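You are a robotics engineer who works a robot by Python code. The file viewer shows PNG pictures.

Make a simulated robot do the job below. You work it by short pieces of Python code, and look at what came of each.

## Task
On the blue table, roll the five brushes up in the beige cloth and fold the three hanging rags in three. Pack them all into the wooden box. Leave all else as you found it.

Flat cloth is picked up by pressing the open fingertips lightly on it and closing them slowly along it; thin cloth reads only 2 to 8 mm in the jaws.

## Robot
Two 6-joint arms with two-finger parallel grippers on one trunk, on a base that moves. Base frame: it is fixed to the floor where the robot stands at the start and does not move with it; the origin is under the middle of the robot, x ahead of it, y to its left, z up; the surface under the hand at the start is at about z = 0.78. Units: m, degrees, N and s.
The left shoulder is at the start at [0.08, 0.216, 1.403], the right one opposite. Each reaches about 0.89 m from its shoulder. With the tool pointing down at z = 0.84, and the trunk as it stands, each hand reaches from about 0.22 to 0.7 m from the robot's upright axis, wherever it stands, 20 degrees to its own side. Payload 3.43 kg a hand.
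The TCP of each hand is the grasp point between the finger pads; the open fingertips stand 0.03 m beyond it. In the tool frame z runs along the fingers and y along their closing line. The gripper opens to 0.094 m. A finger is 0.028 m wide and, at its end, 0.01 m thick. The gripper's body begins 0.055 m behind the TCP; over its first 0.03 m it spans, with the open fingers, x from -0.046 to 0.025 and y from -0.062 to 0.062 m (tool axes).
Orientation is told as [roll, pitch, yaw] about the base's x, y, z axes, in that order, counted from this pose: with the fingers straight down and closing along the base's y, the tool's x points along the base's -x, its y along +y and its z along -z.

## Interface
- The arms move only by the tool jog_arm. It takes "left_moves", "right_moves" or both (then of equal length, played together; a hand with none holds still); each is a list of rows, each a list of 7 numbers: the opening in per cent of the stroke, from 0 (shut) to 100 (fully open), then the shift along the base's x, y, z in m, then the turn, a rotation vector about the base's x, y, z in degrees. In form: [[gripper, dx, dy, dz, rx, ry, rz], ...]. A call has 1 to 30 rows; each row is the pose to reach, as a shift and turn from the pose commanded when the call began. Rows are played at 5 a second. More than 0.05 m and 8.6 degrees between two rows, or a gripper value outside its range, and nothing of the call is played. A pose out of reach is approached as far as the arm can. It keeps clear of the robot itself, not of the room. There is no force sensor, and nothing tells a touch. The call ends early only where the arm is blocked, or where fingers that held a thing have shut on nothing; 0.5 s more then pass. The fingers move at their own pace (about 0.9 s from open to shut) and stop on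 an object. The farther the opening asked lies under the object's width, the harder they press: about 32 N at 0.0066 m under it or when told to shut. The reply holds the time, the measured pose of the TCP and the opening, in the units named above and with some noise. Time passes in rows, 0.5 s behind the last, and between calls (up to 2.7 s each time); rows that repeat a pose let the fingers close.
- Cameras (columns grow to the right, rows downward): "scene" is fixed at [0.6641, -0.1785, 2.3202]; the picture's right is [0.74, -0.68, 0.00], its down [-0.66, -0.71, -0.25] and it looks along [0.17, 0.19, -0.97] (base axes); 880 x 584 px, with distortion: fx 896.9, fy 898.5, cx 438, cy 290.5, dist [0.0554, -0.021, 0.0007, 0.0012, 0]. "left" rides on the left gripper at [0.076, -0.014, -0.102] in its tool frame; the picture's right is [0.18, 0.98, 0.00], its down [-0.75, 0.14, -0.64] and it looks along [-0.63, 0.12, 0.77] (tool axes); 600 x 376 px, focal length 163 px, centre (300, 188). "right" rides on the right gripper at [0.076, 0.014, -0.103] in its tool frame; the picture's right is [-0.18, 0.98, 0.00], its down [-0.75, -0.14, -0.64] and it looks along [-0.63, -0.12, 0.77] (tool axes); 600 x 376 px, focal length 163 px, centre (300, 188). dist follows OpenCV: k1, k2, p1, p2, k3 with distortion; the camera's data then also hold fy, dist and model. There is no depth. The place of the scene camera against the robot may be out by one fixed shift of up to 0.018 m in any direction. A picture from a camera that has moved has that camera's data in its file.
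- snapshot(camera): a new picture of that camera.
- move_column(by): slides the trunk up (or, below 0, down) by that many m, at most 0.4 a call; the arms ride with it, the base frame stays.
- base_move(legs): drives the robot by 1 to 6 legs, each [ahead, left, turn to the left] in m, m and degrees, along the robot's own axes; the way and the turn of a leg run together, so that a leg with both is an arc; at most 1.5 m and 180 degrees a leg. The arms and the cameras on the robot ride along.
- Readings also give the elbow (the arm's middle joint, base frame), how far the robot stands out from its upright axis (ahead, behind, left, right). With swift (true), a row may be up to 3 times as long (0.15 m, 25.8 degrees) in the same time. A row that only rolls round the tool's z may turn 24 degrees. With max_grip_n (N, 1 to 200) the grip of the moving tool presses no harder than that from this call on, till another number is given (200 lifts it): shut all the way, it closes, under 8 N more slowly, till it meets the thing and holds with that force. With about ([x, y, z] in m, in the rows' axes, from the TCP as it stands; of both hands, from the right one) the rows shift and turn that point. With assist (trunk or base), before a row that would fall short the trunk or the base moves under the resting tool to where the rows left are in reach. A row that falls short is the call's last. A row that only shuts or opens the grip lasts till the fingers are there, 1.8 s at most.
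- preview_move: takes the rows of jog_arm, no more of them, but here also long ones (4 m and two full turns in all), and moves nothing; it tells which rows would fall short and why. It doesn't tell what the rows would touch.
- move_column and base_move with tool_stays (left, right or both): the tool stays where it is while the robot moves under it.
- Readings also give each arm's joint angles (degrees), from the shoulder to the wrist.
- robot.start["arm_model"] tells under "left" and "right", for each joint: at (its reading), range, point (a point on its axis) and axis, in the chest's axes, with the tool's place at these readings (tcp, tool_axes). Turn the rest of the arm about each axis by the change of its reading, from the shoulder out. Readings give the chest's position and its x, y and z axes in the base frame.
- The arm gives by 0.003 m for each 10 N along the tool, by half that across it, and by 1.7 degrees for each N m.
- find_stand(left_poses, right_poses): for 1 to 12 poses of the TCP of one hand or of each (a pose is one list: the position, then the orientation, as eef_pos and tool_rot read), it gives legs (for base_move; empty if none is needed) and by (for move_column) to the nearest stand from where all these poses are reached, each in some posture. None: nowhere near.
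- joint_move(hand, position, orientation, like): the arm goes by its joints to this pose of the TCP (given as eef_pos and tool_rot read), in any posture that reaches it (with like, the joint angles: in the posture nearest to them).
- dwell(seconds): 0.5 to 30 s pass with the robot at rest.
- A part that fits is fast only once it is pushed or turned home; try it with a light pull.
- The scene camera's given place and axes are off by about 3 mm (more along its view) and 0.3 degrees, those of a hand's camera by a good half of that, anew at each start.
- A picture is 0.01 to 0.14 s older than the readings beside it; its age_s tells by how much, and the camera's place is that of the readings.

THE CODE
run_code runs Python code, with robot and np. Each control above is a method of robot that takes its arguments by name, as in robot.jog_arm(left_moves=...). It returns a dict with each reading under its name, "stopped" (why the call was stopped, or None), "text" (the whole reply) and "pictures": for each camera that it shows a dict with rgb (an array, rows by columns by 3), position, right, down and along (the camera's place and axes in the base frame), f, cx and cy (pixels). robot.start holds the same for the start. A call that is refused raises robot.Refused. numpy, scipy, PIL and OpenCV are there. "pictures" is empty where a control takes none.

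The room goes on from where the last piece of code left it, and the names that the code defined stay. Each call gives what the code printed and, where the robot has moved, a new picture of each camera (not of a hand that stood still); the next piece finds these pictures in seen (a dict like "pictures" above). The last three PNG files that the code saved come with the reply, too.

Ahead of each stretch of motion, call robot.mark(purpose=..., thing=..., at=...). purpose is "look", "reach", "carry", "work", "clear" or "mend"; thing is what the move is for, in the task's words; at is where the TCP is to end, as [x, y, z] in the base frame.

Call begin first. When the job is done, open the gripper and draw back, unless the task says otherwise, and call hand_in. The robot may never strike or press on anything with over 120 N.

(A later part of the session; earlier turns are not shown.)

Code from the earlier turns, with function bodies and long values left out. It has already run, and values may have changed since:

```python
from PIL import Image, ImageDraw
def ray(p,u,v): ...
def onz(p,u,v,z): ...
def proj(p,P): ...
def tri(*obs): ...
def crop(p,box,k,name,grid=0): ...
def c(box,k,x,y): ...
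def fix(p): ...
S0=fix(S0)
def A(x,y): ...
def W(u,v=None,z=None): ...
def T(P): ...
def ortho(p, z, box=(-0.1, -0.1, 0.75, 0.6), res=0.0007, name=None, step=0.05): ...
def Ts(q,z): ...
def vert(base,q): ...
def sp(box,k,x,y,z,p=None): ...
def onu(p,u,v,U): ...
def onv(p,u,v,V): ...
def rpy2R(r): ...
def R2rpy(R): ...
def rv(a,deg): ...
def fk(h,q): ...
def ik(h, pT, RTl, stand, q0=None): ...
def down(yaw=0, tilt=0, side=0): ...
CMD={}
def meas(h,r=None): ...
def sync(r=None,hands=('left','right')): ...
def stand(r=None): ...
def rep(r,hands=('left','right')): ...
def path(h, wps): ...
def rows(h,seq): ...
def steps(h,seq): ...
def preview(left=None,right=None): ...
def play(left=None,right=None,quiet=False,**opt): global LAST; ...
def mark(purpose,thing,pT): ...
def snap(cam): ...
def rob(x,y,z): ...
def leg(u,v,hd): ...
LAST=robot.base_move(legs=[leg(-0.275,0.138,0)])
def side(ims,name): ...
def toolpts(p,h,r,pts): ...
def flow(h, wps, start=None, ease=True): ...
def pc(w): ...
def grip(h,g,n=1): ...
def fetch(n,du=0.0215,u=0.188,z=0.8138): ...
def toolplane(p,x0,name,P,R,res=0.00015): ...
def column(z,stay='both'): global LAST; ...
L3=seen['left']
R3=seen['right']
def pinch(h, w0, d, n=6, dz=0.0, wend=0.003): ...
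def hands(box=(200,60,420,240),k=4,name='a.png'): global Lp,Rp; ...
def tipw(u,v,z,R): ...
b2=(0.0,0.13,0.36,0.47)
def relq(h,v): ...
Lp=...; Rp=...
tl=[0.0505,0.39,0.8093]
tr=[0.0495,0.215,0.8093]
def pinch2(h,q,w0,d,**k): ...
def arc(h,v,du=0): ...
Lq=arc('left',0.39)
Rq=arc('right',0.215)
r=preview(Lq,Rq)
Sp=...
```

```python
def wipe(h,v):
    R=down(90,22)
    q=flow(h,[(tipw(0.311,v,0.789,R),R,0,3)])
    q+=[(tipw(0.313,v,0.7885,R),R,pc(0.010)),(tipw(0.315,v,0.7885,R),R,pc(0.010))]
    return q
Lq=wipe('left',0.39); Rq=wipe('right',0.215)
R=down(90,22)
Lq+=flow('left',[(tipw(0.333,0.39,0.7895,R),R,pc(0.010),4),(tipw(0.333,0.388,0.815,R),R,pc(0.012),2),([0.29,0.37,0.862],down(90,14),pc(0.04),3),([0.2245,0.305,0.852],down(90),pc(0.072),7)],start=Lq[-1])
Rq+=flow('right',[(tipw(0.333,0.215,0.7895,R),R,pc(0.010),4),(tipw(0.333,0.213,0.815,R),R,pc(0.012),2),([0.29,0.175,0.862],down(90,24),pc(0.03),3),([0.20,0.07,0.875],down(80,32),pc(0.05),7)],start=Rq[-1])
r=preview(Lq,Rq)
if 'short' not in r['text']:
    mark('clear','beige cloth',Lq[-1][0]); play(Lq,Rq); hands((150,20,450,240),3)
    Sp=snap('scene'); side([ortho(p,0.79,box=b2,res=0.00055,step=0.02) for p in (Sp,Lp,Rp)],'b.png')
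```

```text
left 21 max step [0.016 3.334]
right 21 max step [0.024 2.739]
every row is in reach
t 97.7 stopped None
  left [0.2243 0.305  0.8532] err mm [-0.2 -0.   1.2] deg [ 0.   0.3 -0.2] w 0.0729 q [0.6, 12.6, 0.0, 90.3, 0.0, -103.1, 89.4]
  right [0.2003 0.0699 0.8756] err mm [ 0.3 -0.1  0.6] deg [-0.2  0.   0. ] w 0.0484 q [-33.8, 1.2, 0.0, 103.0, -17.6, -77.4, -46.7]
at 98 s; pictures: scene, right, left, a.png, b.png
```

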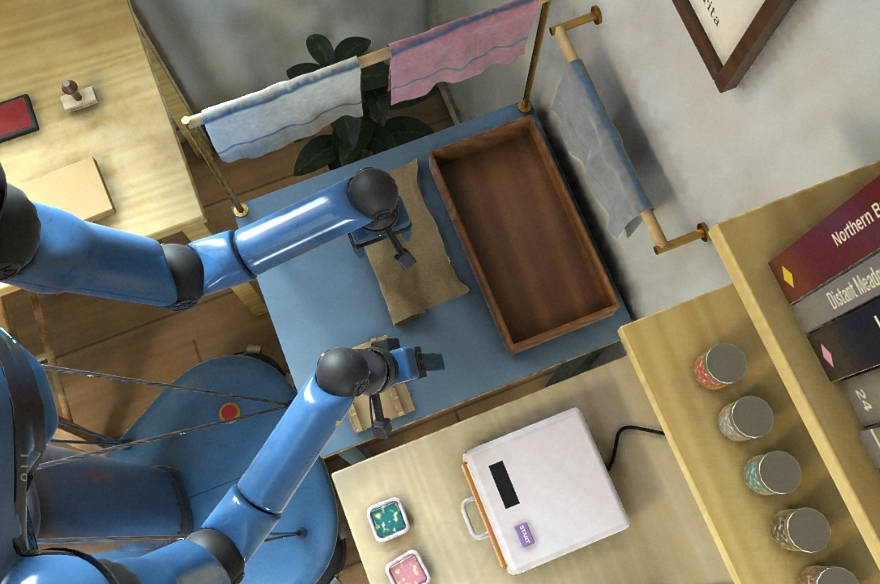

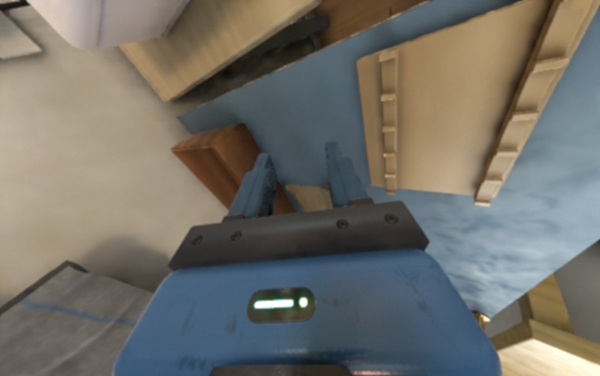

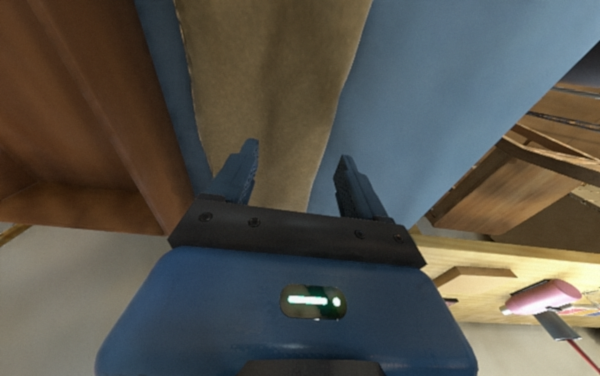

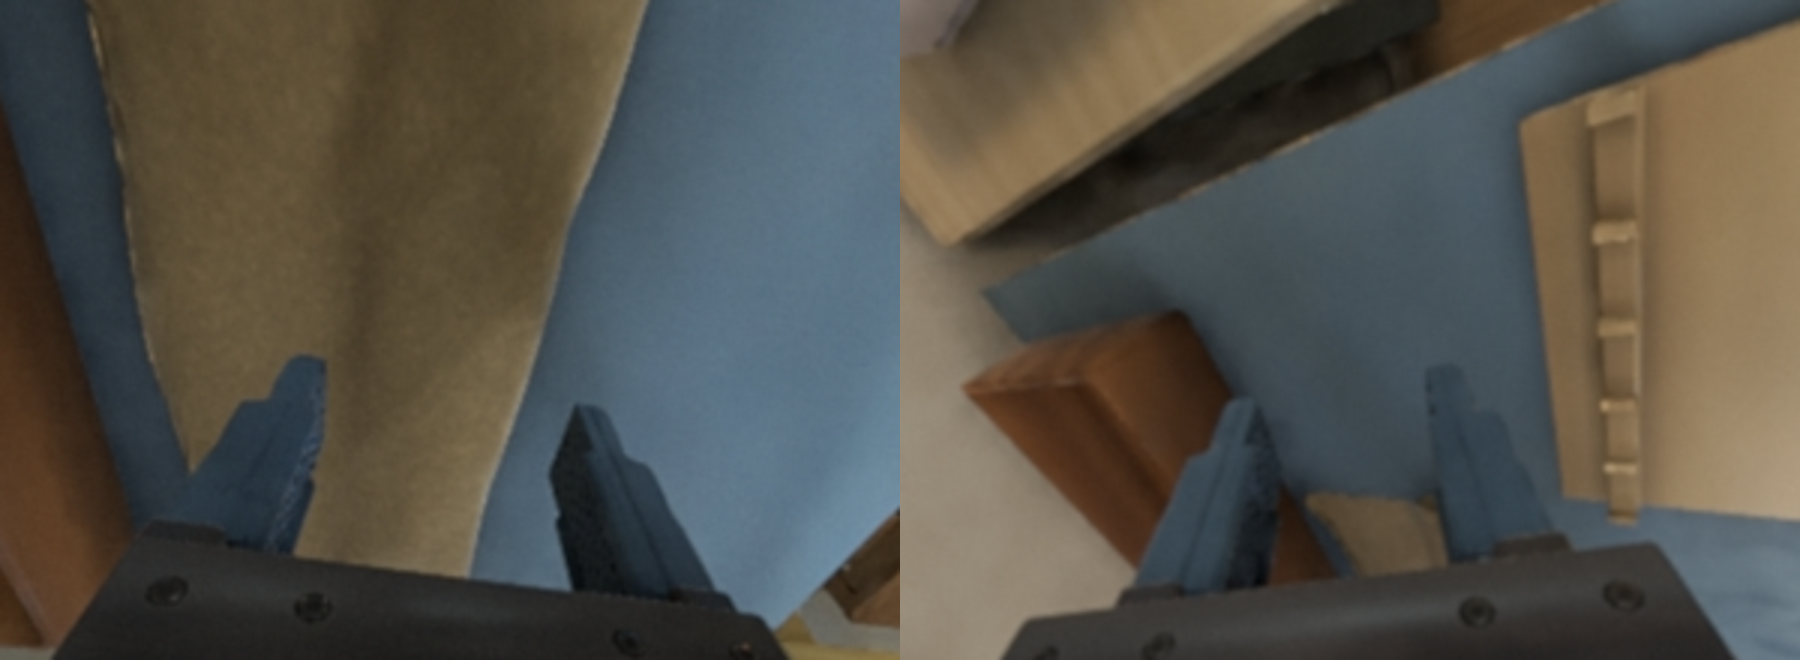

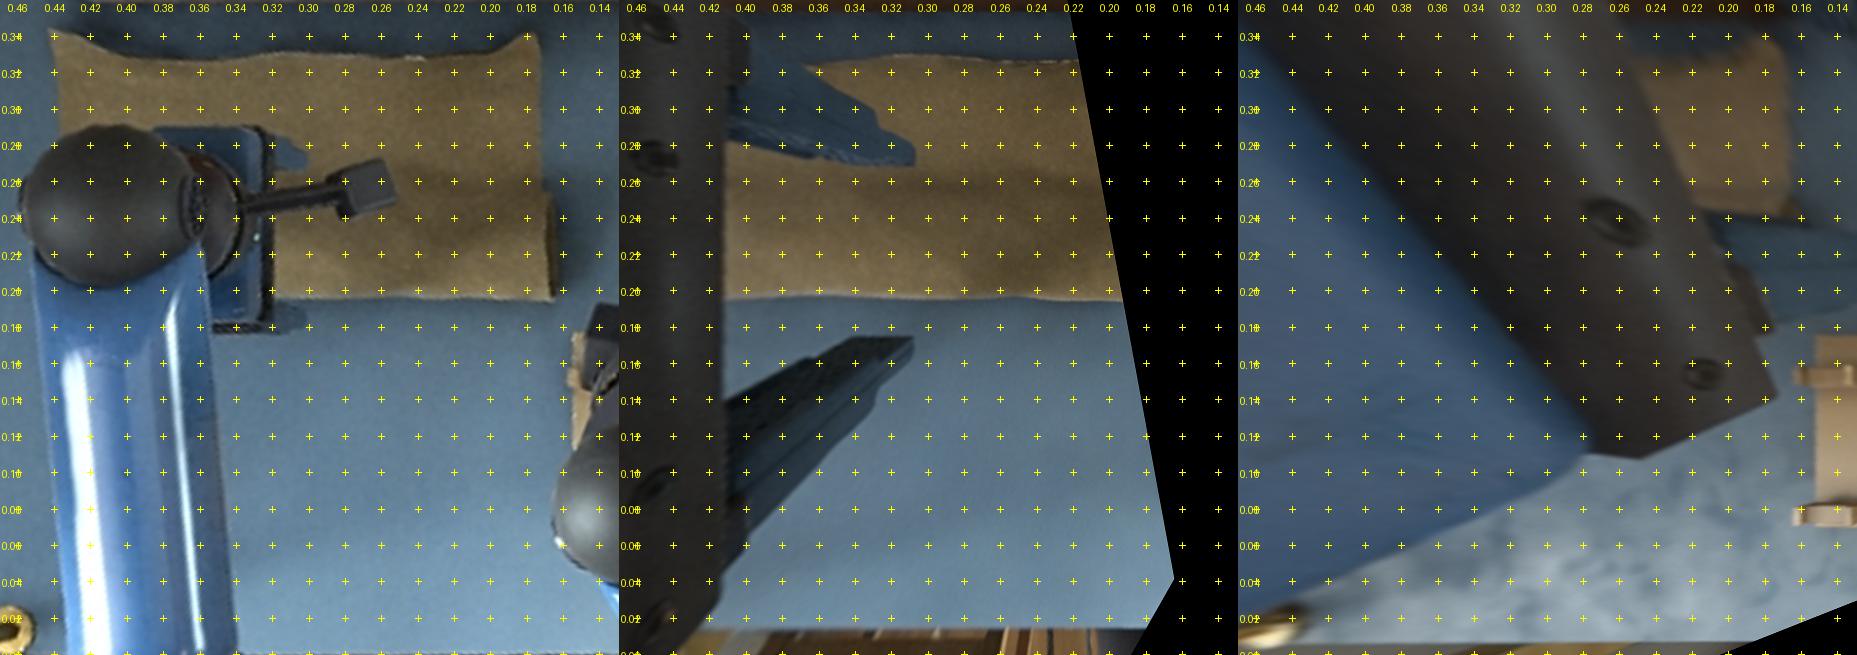

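```python
L4=Lp;R4=Rp
bb=(0.33,0.0,0.6,0.47)
def vstack(ims,name):
    w=max(i.width for i in ims); h=sum(i.height for i in ims); o=Image.new('RGB',(w,h)); y=0
    for i in ims: o.paste(i,(0,y)); y+=i.height
    o.save(name)
def br(p,g=0.6):
    p=dict(p); p['rgb']=(255*(p['rgb']/255.)**g).astype(np.uint8); return p
vstack([ortho(br(p),0.843,box=bb,res=0.0005,step=0.02) for p in (S0,L3,R3)],'a.png')
vstack([ortho(br(p),0.788,box=bb,res=0.0005,step=0.02) for p in (S0,L3,R3)],'b.png')
```

```text
at 98 s; pictures: a.png, b.png
```

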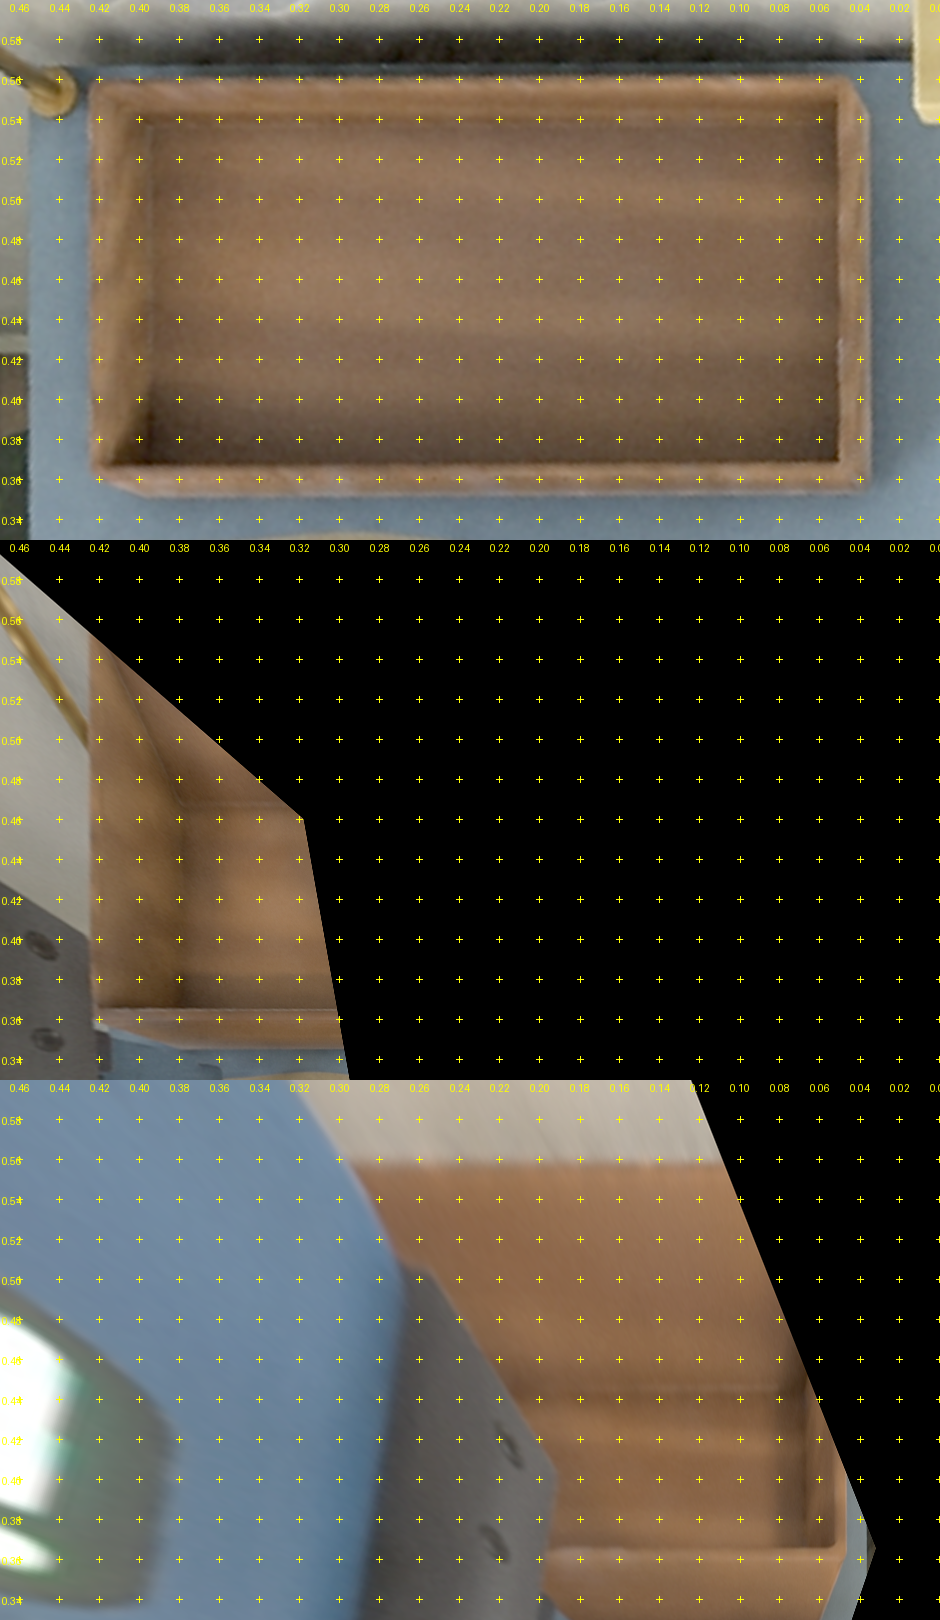

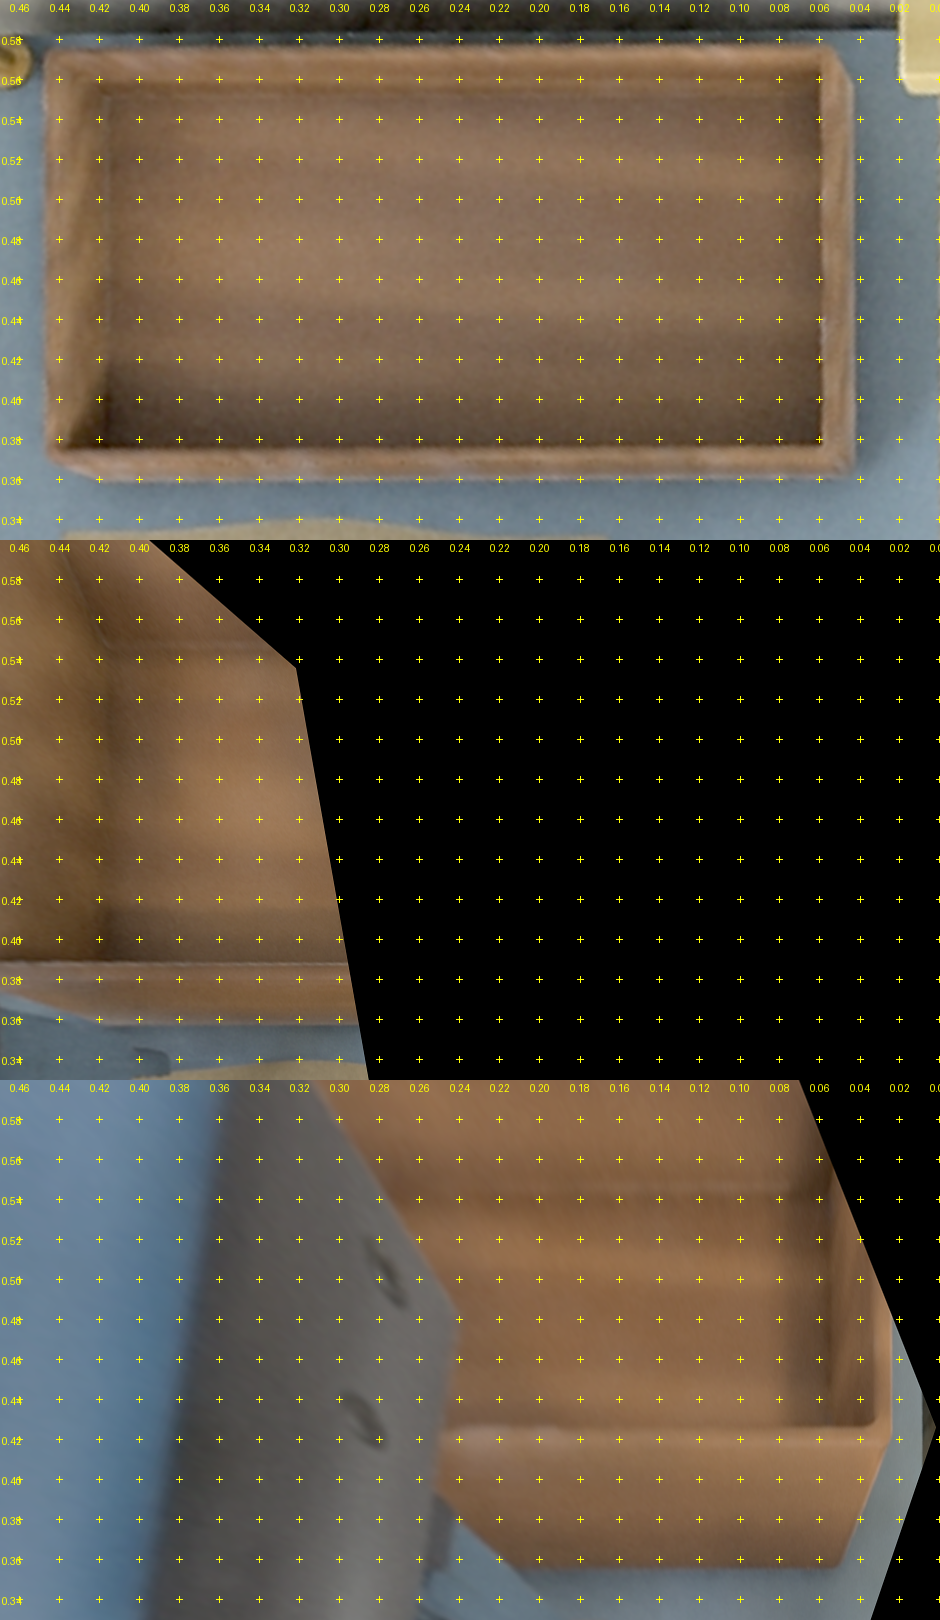

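```python
tg=[0.2245,0.305,0.8122]
mark('reach','rolled cloth',tg)
q=flow('left',[(tg,None,pc(0.072),6)])
q+=[(q[-1][0],q[-1][1],pc(w)) for w in (0.066,0.06,0.054)]+[(q[-1][0],q[-1][1],0)]
play(q,max_grip_n=7)
Lp=snap('left');Sp=snap('scene'); side([ortho(p,0.79,box=b2,res=0.00055,step=0.02) for p in (Sp,Lp)],'b.png')
```

```text
t 101.9 stopped None
  left [0.2244 0.3045 0.8134] err mm [-0.1 -0.5  1.2] deg [ 0.   0.4 -0.2] w 0.041 q [0.6, 12.4, 0.0, 83.4, 0.0, -96.1, 89.4]
at 102 s; pictures: scene, left, b.png
```

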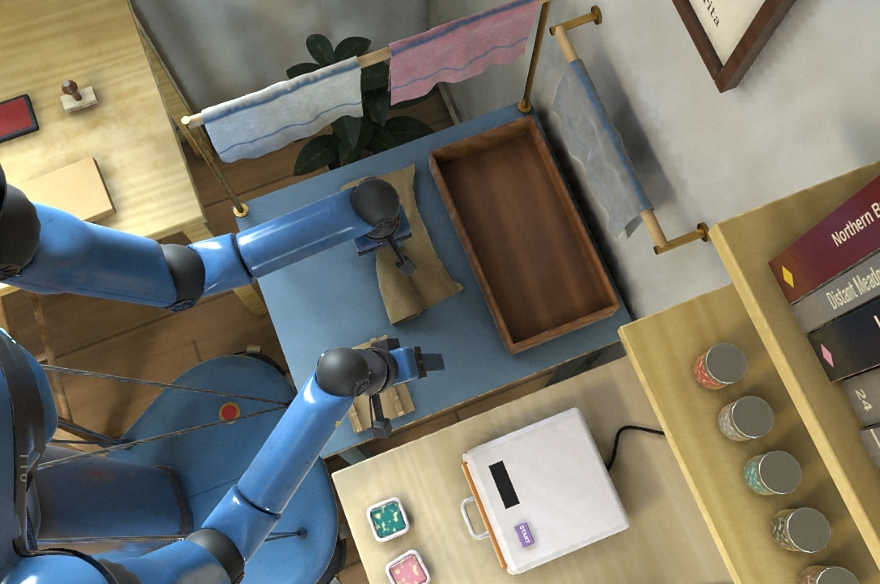

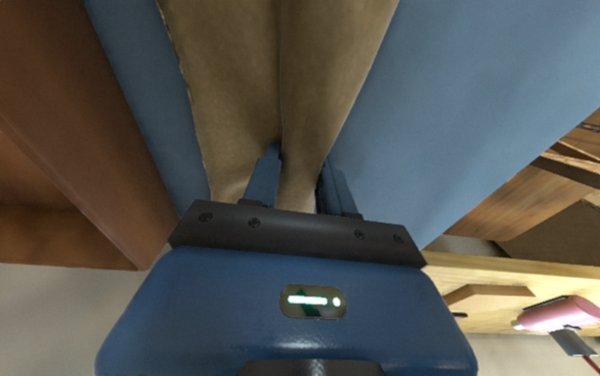

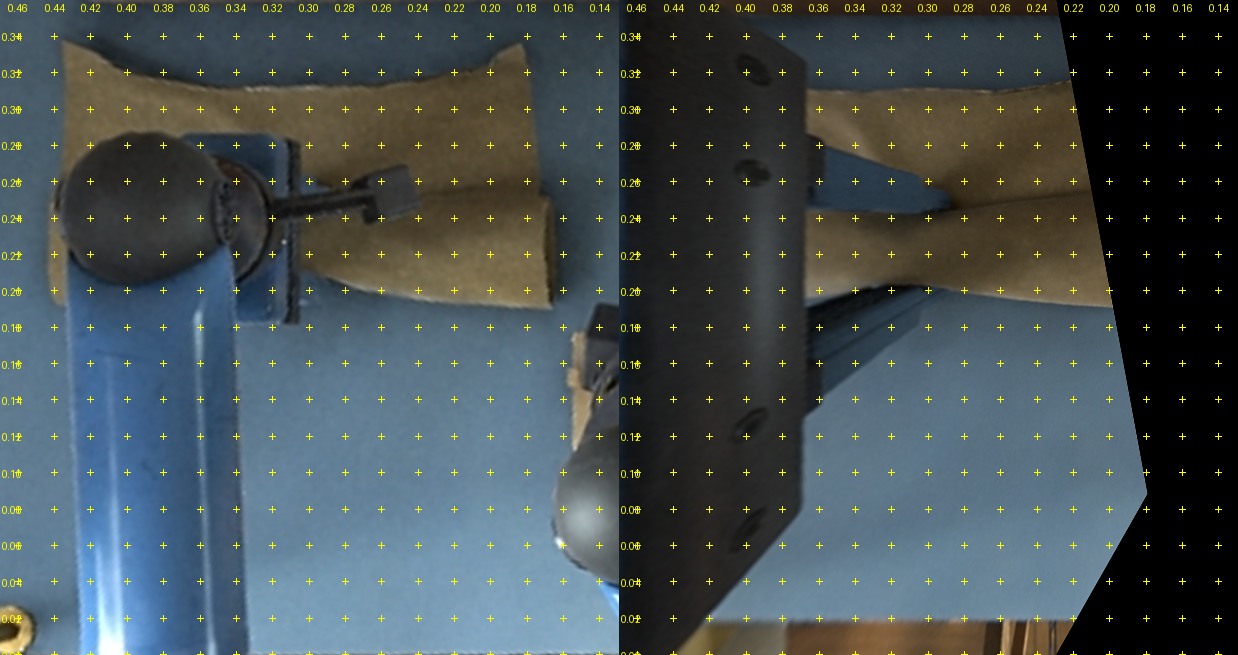

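```python
R=down(90,25); tg=tipw(0.29,0.285,0.868,R)
mark('carry','rolled cloth',tg)
q=flow('left',[([0.226,0.305,0.835],down(90,3),0,4),(tg,R,0,8)])
play(q)
Lp=snap('left');Rp=snap('right');Sp=snap('scene')
if LAST['left_gripper_width']>0.012: column(1.26)
hands((150,20,450,240),3)
```

```text
t 104.4 stopped stopped in row 8 (left hand): the held thing left the tool; the commanded pose is now the measured one
  left [0.2479 0.2956 0.8685] err mm [-29.5  10.6 -26.7] deg [ 0.1 14.8 -0.1] w 0.0 q [-0.6, 10.7, 0.0, 95.0, -0.2, -95.4, 90.6]
t: 104.4
left_eef_pos: [0.945, 0.226, 0.8685]
left_tool_rot: [-10.2, -0.1, 68.7]
left_gripper_width: 0.0
left_joint angles: [-0.6, 10.7, 0.0, 95.0, -0.2, -95.4, 90.6]
left_elbow: [0.618, 0.357, 1.02]
right_eef_pos: [0.8189, 0.0327, 0.8758]
right_tool_rot: [-31.6, -5.1, 60.3]
right_gripper_width: 0.0484
right_joint angles: [-33.8, 1.2, 0.0, 103.0, -17.6, -77.4, -46.7]
right_elbow: [0.408, 0.004, 1.008]
left joints allow a turn about the tool's z of: [260.0, -80.0]
trunk travel left (down, up): [-0.701, 0.139]
robot x, y, heading: [0.3677, 0.2234, -21.7]
stands out: [0.57, 0.38, 0.35, 0.34]
chest position: [0.3691, 0.2245, 1.3695]
chest axes: [[0.931, -0.3651, -0.0002], [0.3651, 0.931, 0.0], [0.0002, -0.0001, 1.0]]
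stopped in row 8 (left hand): the held thing left the tool; the commanded pose is now the measured one
Traceback (most recent call last):
  File "code36", line 5, in <module>
    play(q)
    ~~~~^^^
  File "code10", line 46, in play
    if r['stopped']: print(r['text']); raise RuntimeError('stopped')
                                       ^^^^^^^^^^^^^^^^^^^^^^^^^^^^^
RuntimeError: stopped
at 104 s; pictures: scene, left
```

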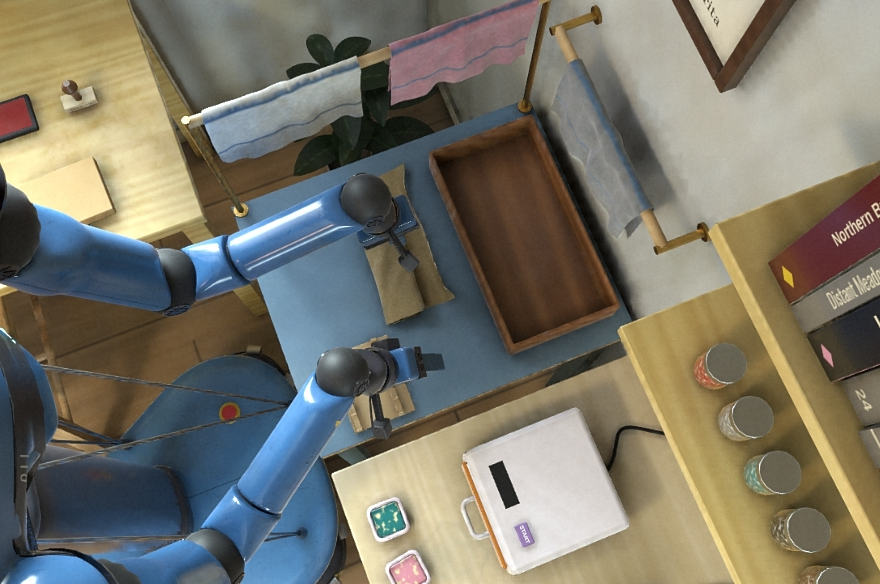

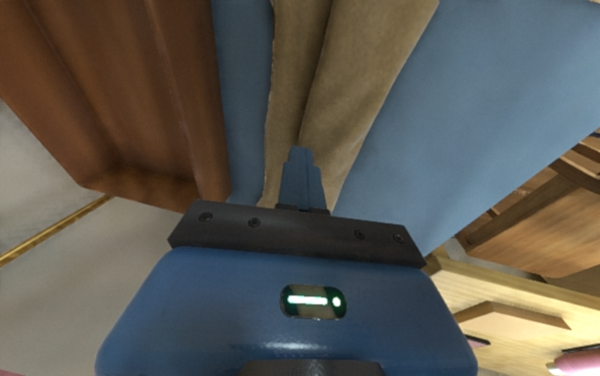

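```python
sync(hands=('left',)); 
hands((150,0,450,240),3)
Sp=snap('scene'); b3=(0.14,0.13,0.36,0.47)
side([ortho(p,0.79,box=b3,res=0.00036,step=0.02) for p in (Sp,Lp)],'b.png')
crop(Sp,(360,270,470,340),12,'c.png')
```

```text
at 104 s; pictures: a.png, b.png, c.png
```

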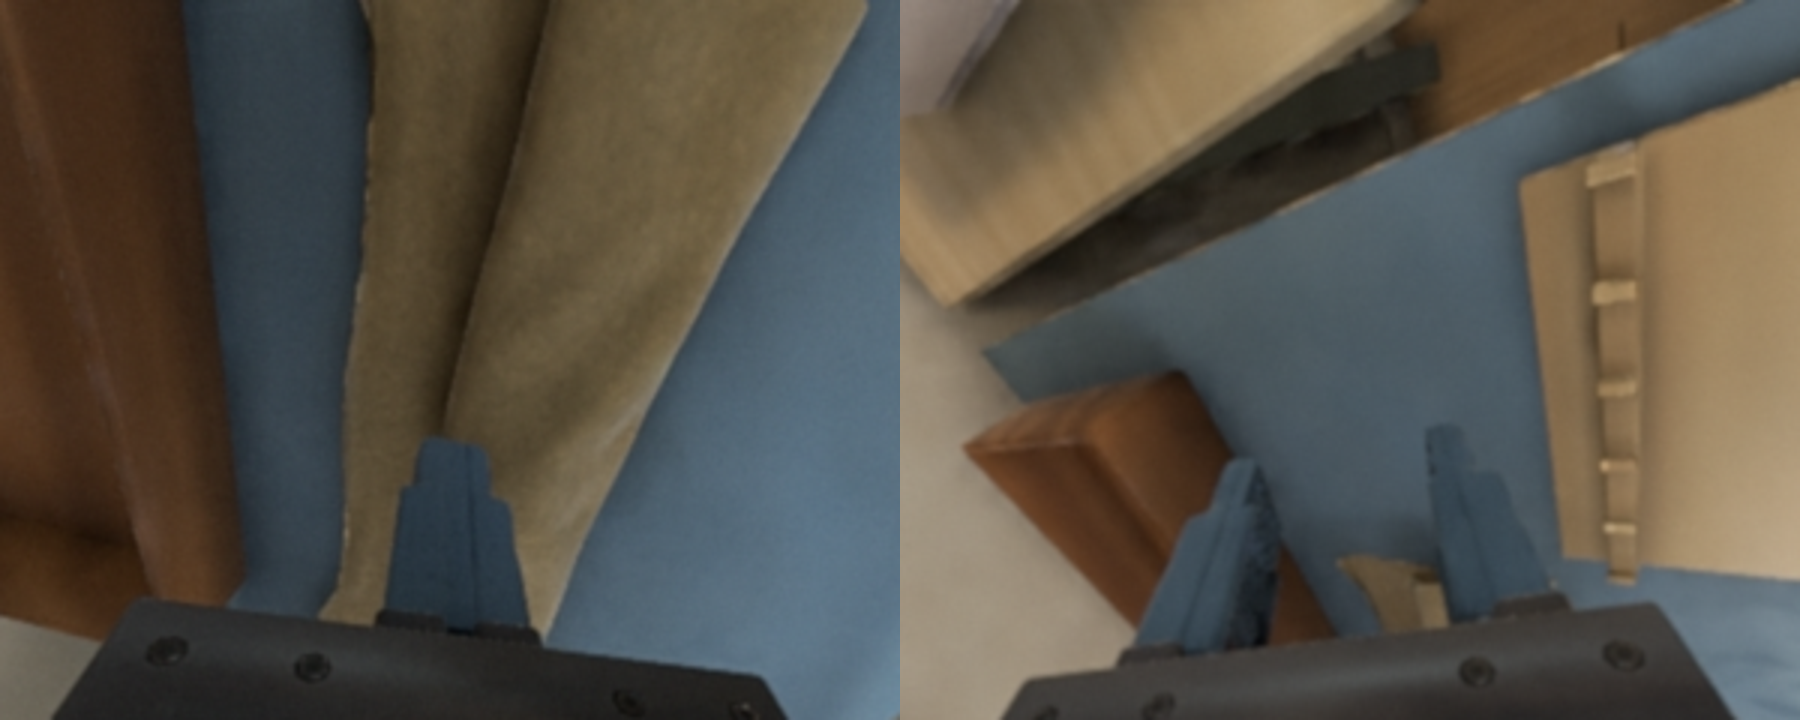

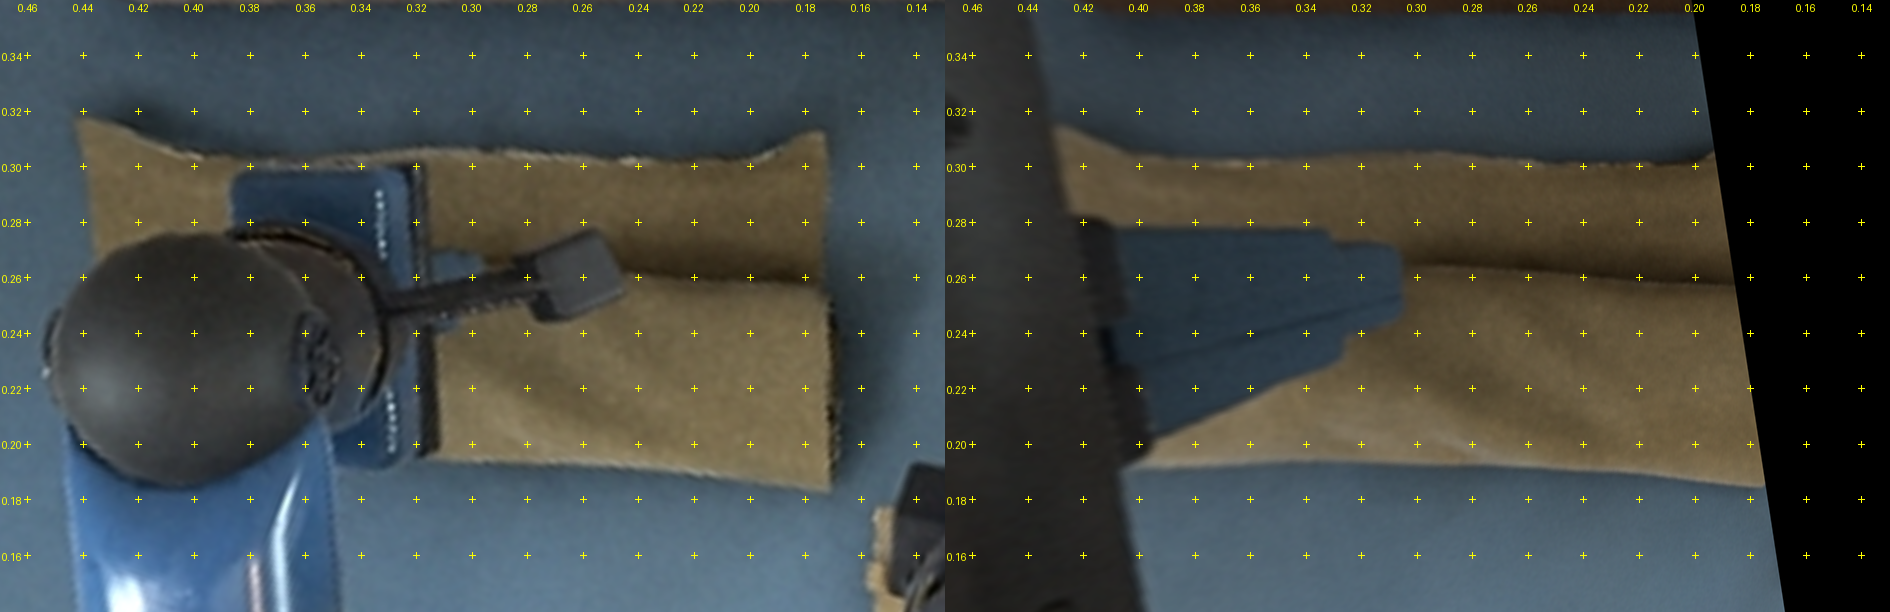

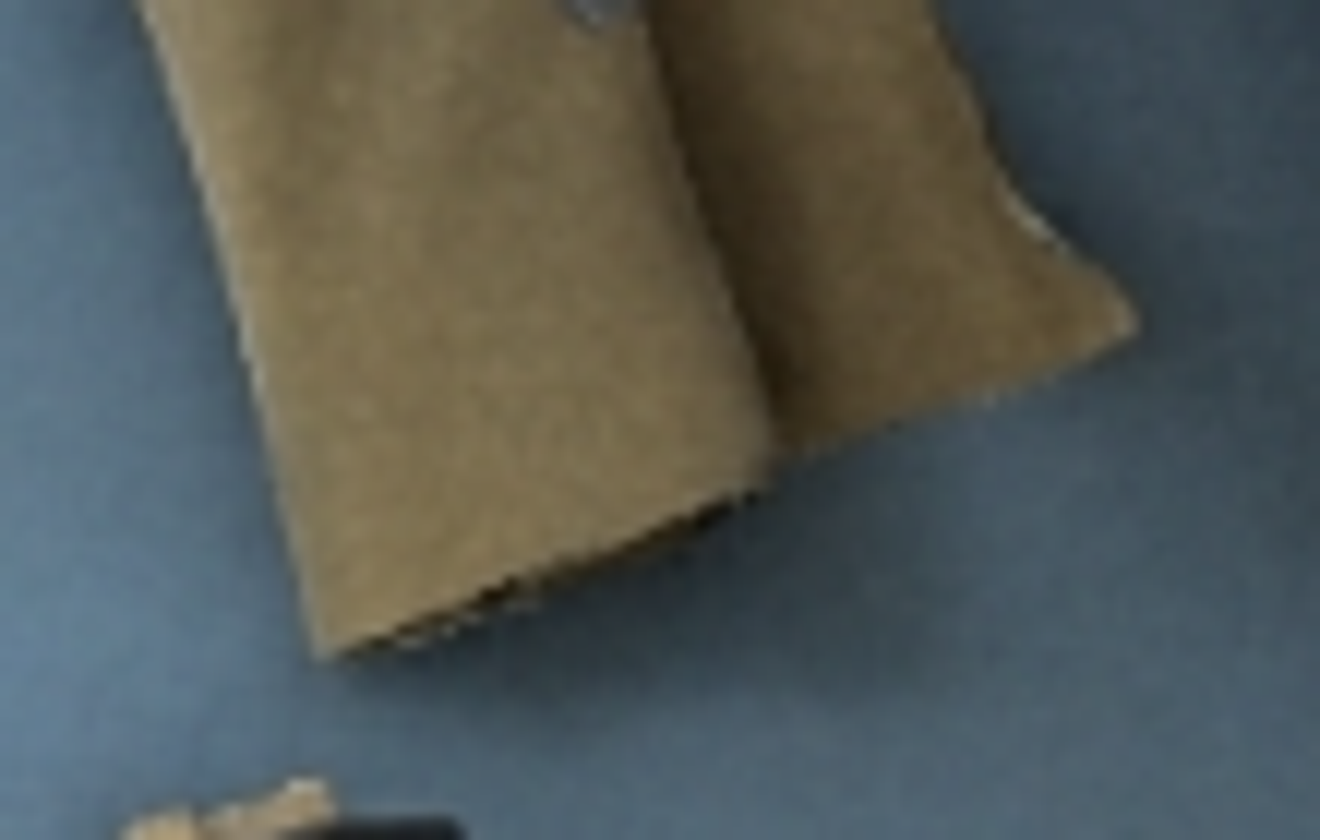

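```python
def rebias(h):
    pass
mark('mend','beige cloth',CMD['left'][0])
column(1.31)
tl=[0.2945,0.388,0.8093]; tr=[0.294,0.217,0.8093]
mark('mend','beige cloth',tl)
Lq=flow('left',[([0.291,0.38,0.845],down(90,2),pc(0.0245),6),([0.2945,0.388,0.824],down(90),None,3),(tl,None,None,3)])
Rq=flow('right',[([0.28,0.195,0.85],down(88,6),pc(0.0245),6),([0.294,0.217,0.824],down(90),None,3),(tr,None,None,3)])
r=preview(Lq,Rq)
if 'short' not in r['text']:
    play(Lq,Rq,max_grip_n=15); hands()
```

```text
None (np.float64(-0.28846249556620307), np.float64(0.08611265093886197), np.float64(-0.21307406165874454), np.float64(1.3103))
t 105.9 stopped None
  left [0.2479 0.2956 0.8694] err mm [0.  0.  0.9] deg [-0.  -0.1 -0.1] w 0.0 q [-0.6, 13.0, 0.0, 103.0, -0.3, -105.7, 90.6]
  right [0.2002 0.0698 0.8769] err mm [ 0.2 -0.2  1.9] deg [-0.1  0.   0. ] w 0.0484 q [-33.8, 3.3, 0.0, 111.6, -17.2, -87.6, -49.9]
left 12 max step [0.021 1.788]
right 12 max step [0.031 5.896]
every row is in reach
t 108.6 stopped None
  left [0.294  0.3877 0.811 ] err mm [-0.5 -0.3  1.7] deg [-0.  -0.2  0. ] w 0.025 q [10.0, 25.6, 0.0, 73.8, 0.0, -99.3, 80.3]
  right [0.2941 0.2168 0.811 ] err mm [ 0.1 -0.2  1.7] deg [-0.1 -0.   0.1] w 0.0246 q [-34.8, 52.6, 0.0, 25.0, 0.0, -77.7, -55.6]
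at 109 s; pictures: scene, right, left, a.png
```

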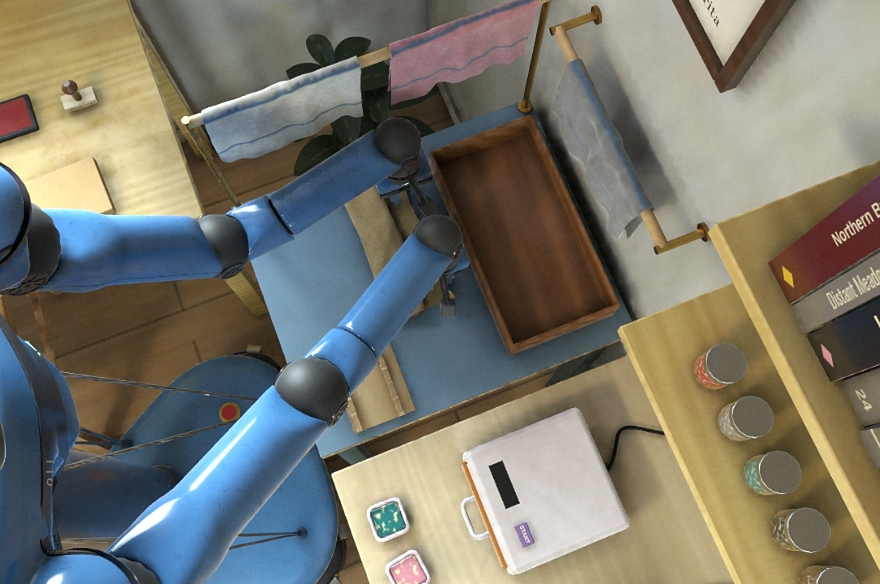

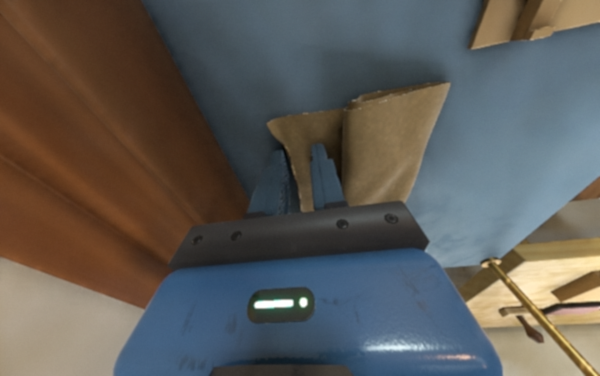

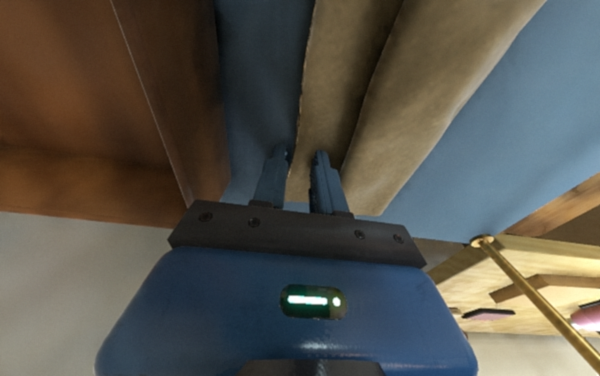

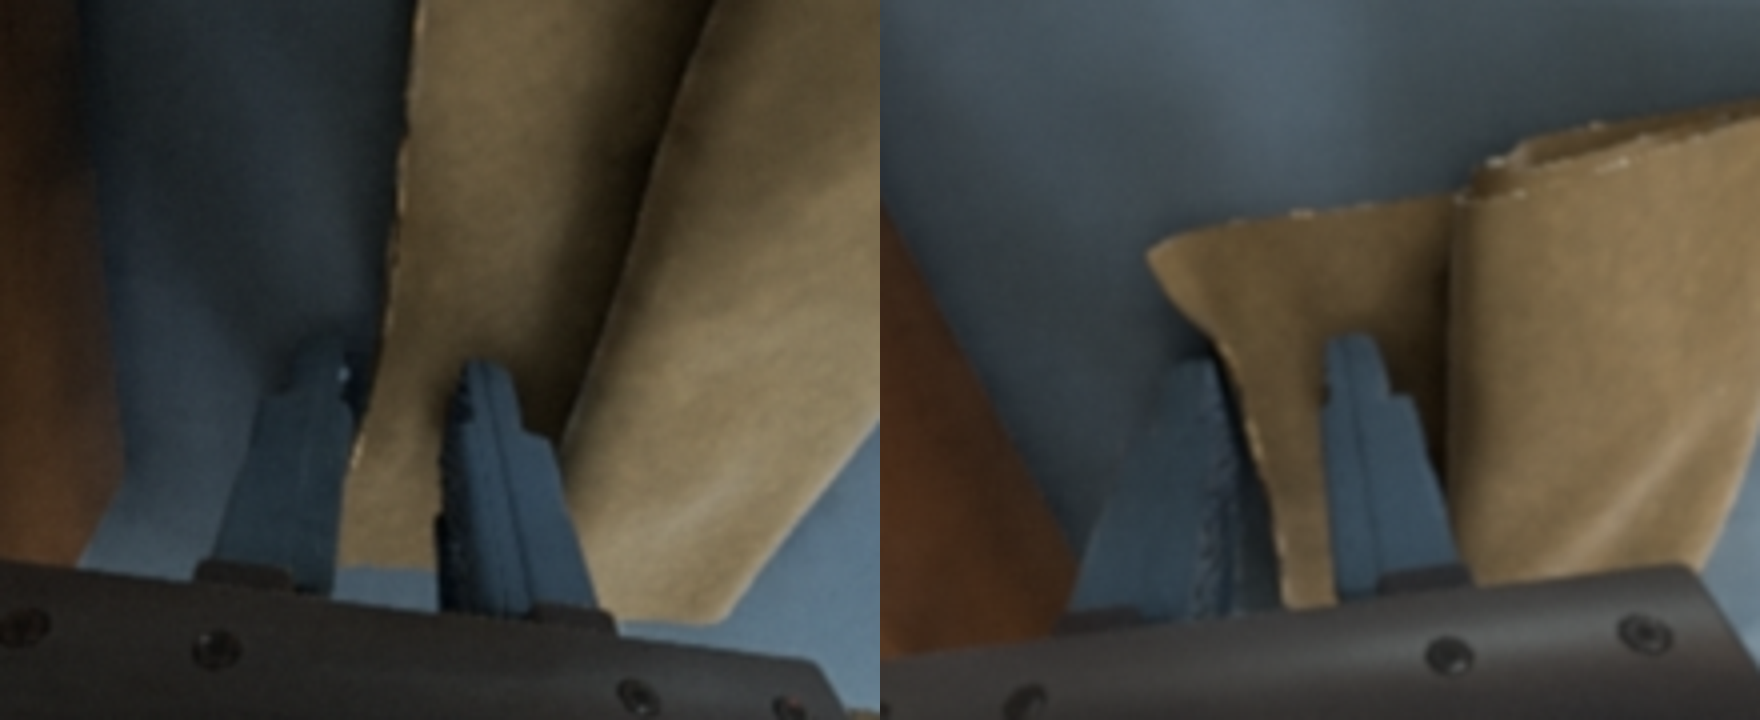

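```python
play(pinch('left',0.0245,[-1,0,0]),pinch('right',0.0245,[-1,0,0]))
assert LAST['left_gripper_width']>0.0005 and LAST['right_gripper_width']>0.0005
def arc(h,v):
    wps=[]
    for (u,z,t,n) in [(0.277,0.82,3,3),(0.235,0.862,12,4),(0.17,0.872,20,3),(0.10,0.84,22,4),(0.06,0.80,20,3),(0.04,0.788,18,3)]:
        R=down(90,t); wps.append((tipw(u,v,z,R),R,0,n))
    return flow(h,wps)
Lq=arc('left',0.388); Rq=arc('right',0.217)
r=preview(Lq,Rq)
if 'short' not in r['text']:
    mark('mend','beige cloth',Lq[-1][0]); play(Lq,Rq); hands((50,0,450,240),2)
    Sp=snap('scene'); side([ortho(p,0.788,box=b2,res=0.00055,step=0.02) for p in (Sp,Lp,Rp)],'b.png')
```

```text
t 115.4 stopped None
  left [0.2844 0.3877 0.8109] err mm [ 0.7 -0.3  1.6] deg [-0.1  0.1 -0. ] w 0.0023 q [10.2, 24.1, 0.0, 76.4, 0.1, -100.5, 80.0]
  right [0.285  0.2177 0.811 ] err mm [1.7 0.7 1.7] deg [-0.1 -0.2  0.1] w 0.0023 q [-35.4, 48.3, 0.0, 33.6, -0.2, -81.8, -54.9]
left 20 max step [0.025 3.114]
right 20 max step [0.025 3.114]
left hand would fall short: row 17, 18, 19, 20 (row 17: the arm would meet the robot's body; short by 0.012 m and 1.0 degrees; the last pose is in reach with the trunk moved by -0.1 m; with assist the robot looks for a place from which the rows are in reach)
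right hand would fall short: row 14, 15, 16, 17, 18, 19, 20 (row 14: the arm would meet the robot's body; short by 0.007 m and 0.0 degrees; no clear posture reaches the last pose from here; it does with the base 0.0 m ahead and 0.1 to the left; it does with the tool turned by [5.0, 14.0, 0.0] degrees about the base axes; with assist the robot looks for a place from which the rows are in reach)
at 115 s; pictures: scene, right, left
```

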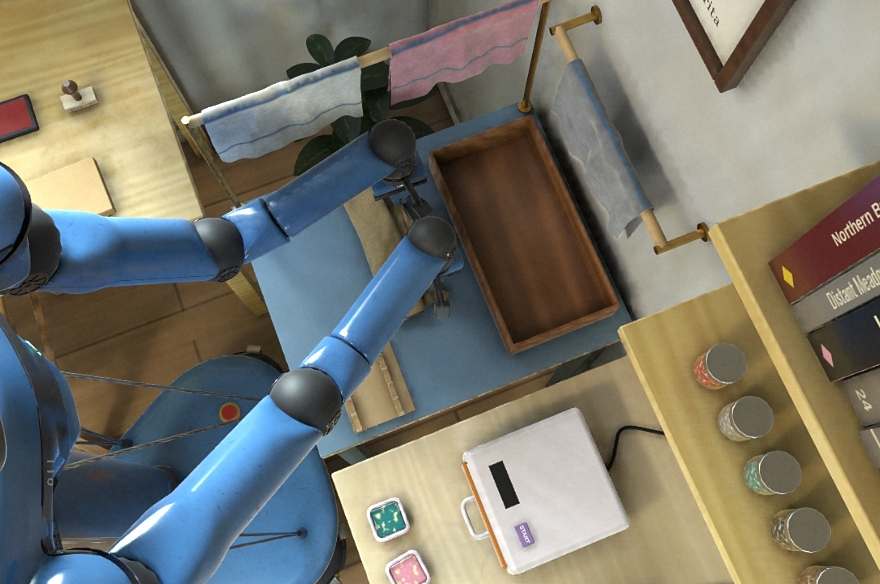

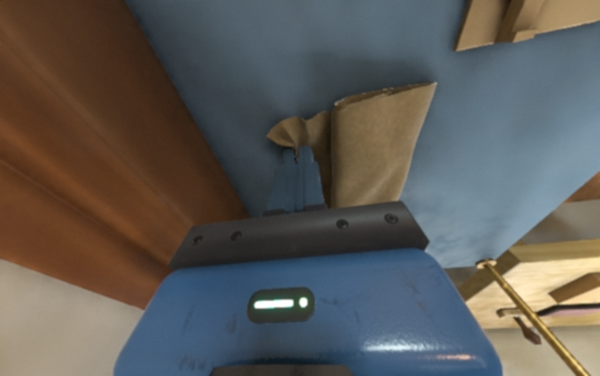

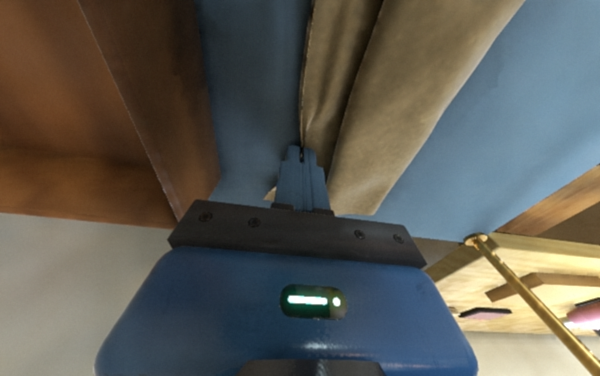

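```python
def arc(h,v,ts):
    wps=[]
    for (u,z,n),t in zip([(0.277,0.82,3),(0.235,0.856,4),(0.17,0.858,3),(0.10,0.825,4),(0.06,0.797,3),(0.04,0.785,3)],ts):
        R=down(90,t); wps.append((tipw(u,v,z,R),R,0,n))
    return flow(h,wps)
Lq=arc('left',0.388,[2,9,14,10,5,3]); Rq=arc('right',0.217,[2,6,9,6,2,0])
r=preview(Lq,Rq)
if 'short' not in r['text']:
    mark('mend','beige cloth',Lq[-1][0]); play(Lq,Rq); hands((50,0,450,240),2)
    Sp=snap('scene'); side([ortho(p,0.788,box=b2,res=0.00055,step=0.02) for p in (Sp,Lp,Rp)],'b.png')
```

```text
left 20 max step [0.025 2.054]
right 20 max step [0.024 1.512]
every row is in reach
t 119.7 stopped None
  left [0.0385 0.3879 0.8139] err mm [ 0.1 -0.1 -1.1] deg [ 0.1 -0.  -0.1] w 0.0023 q [20.3, -15.5, 0.0, 124.4, 1.0, -106.0, 70.1]
  right [0.0397 0.2175 0.8138] err mm [-0.3  0.5 -1.2] deg [-0.2 -0.1  0. ] w 0.0023 q [-54.7, 12.2, 0.0, 94.3, -0.2, -106.6, -35.6]
at 120 s; pictures: scene, right, left, a.png, b.png
```

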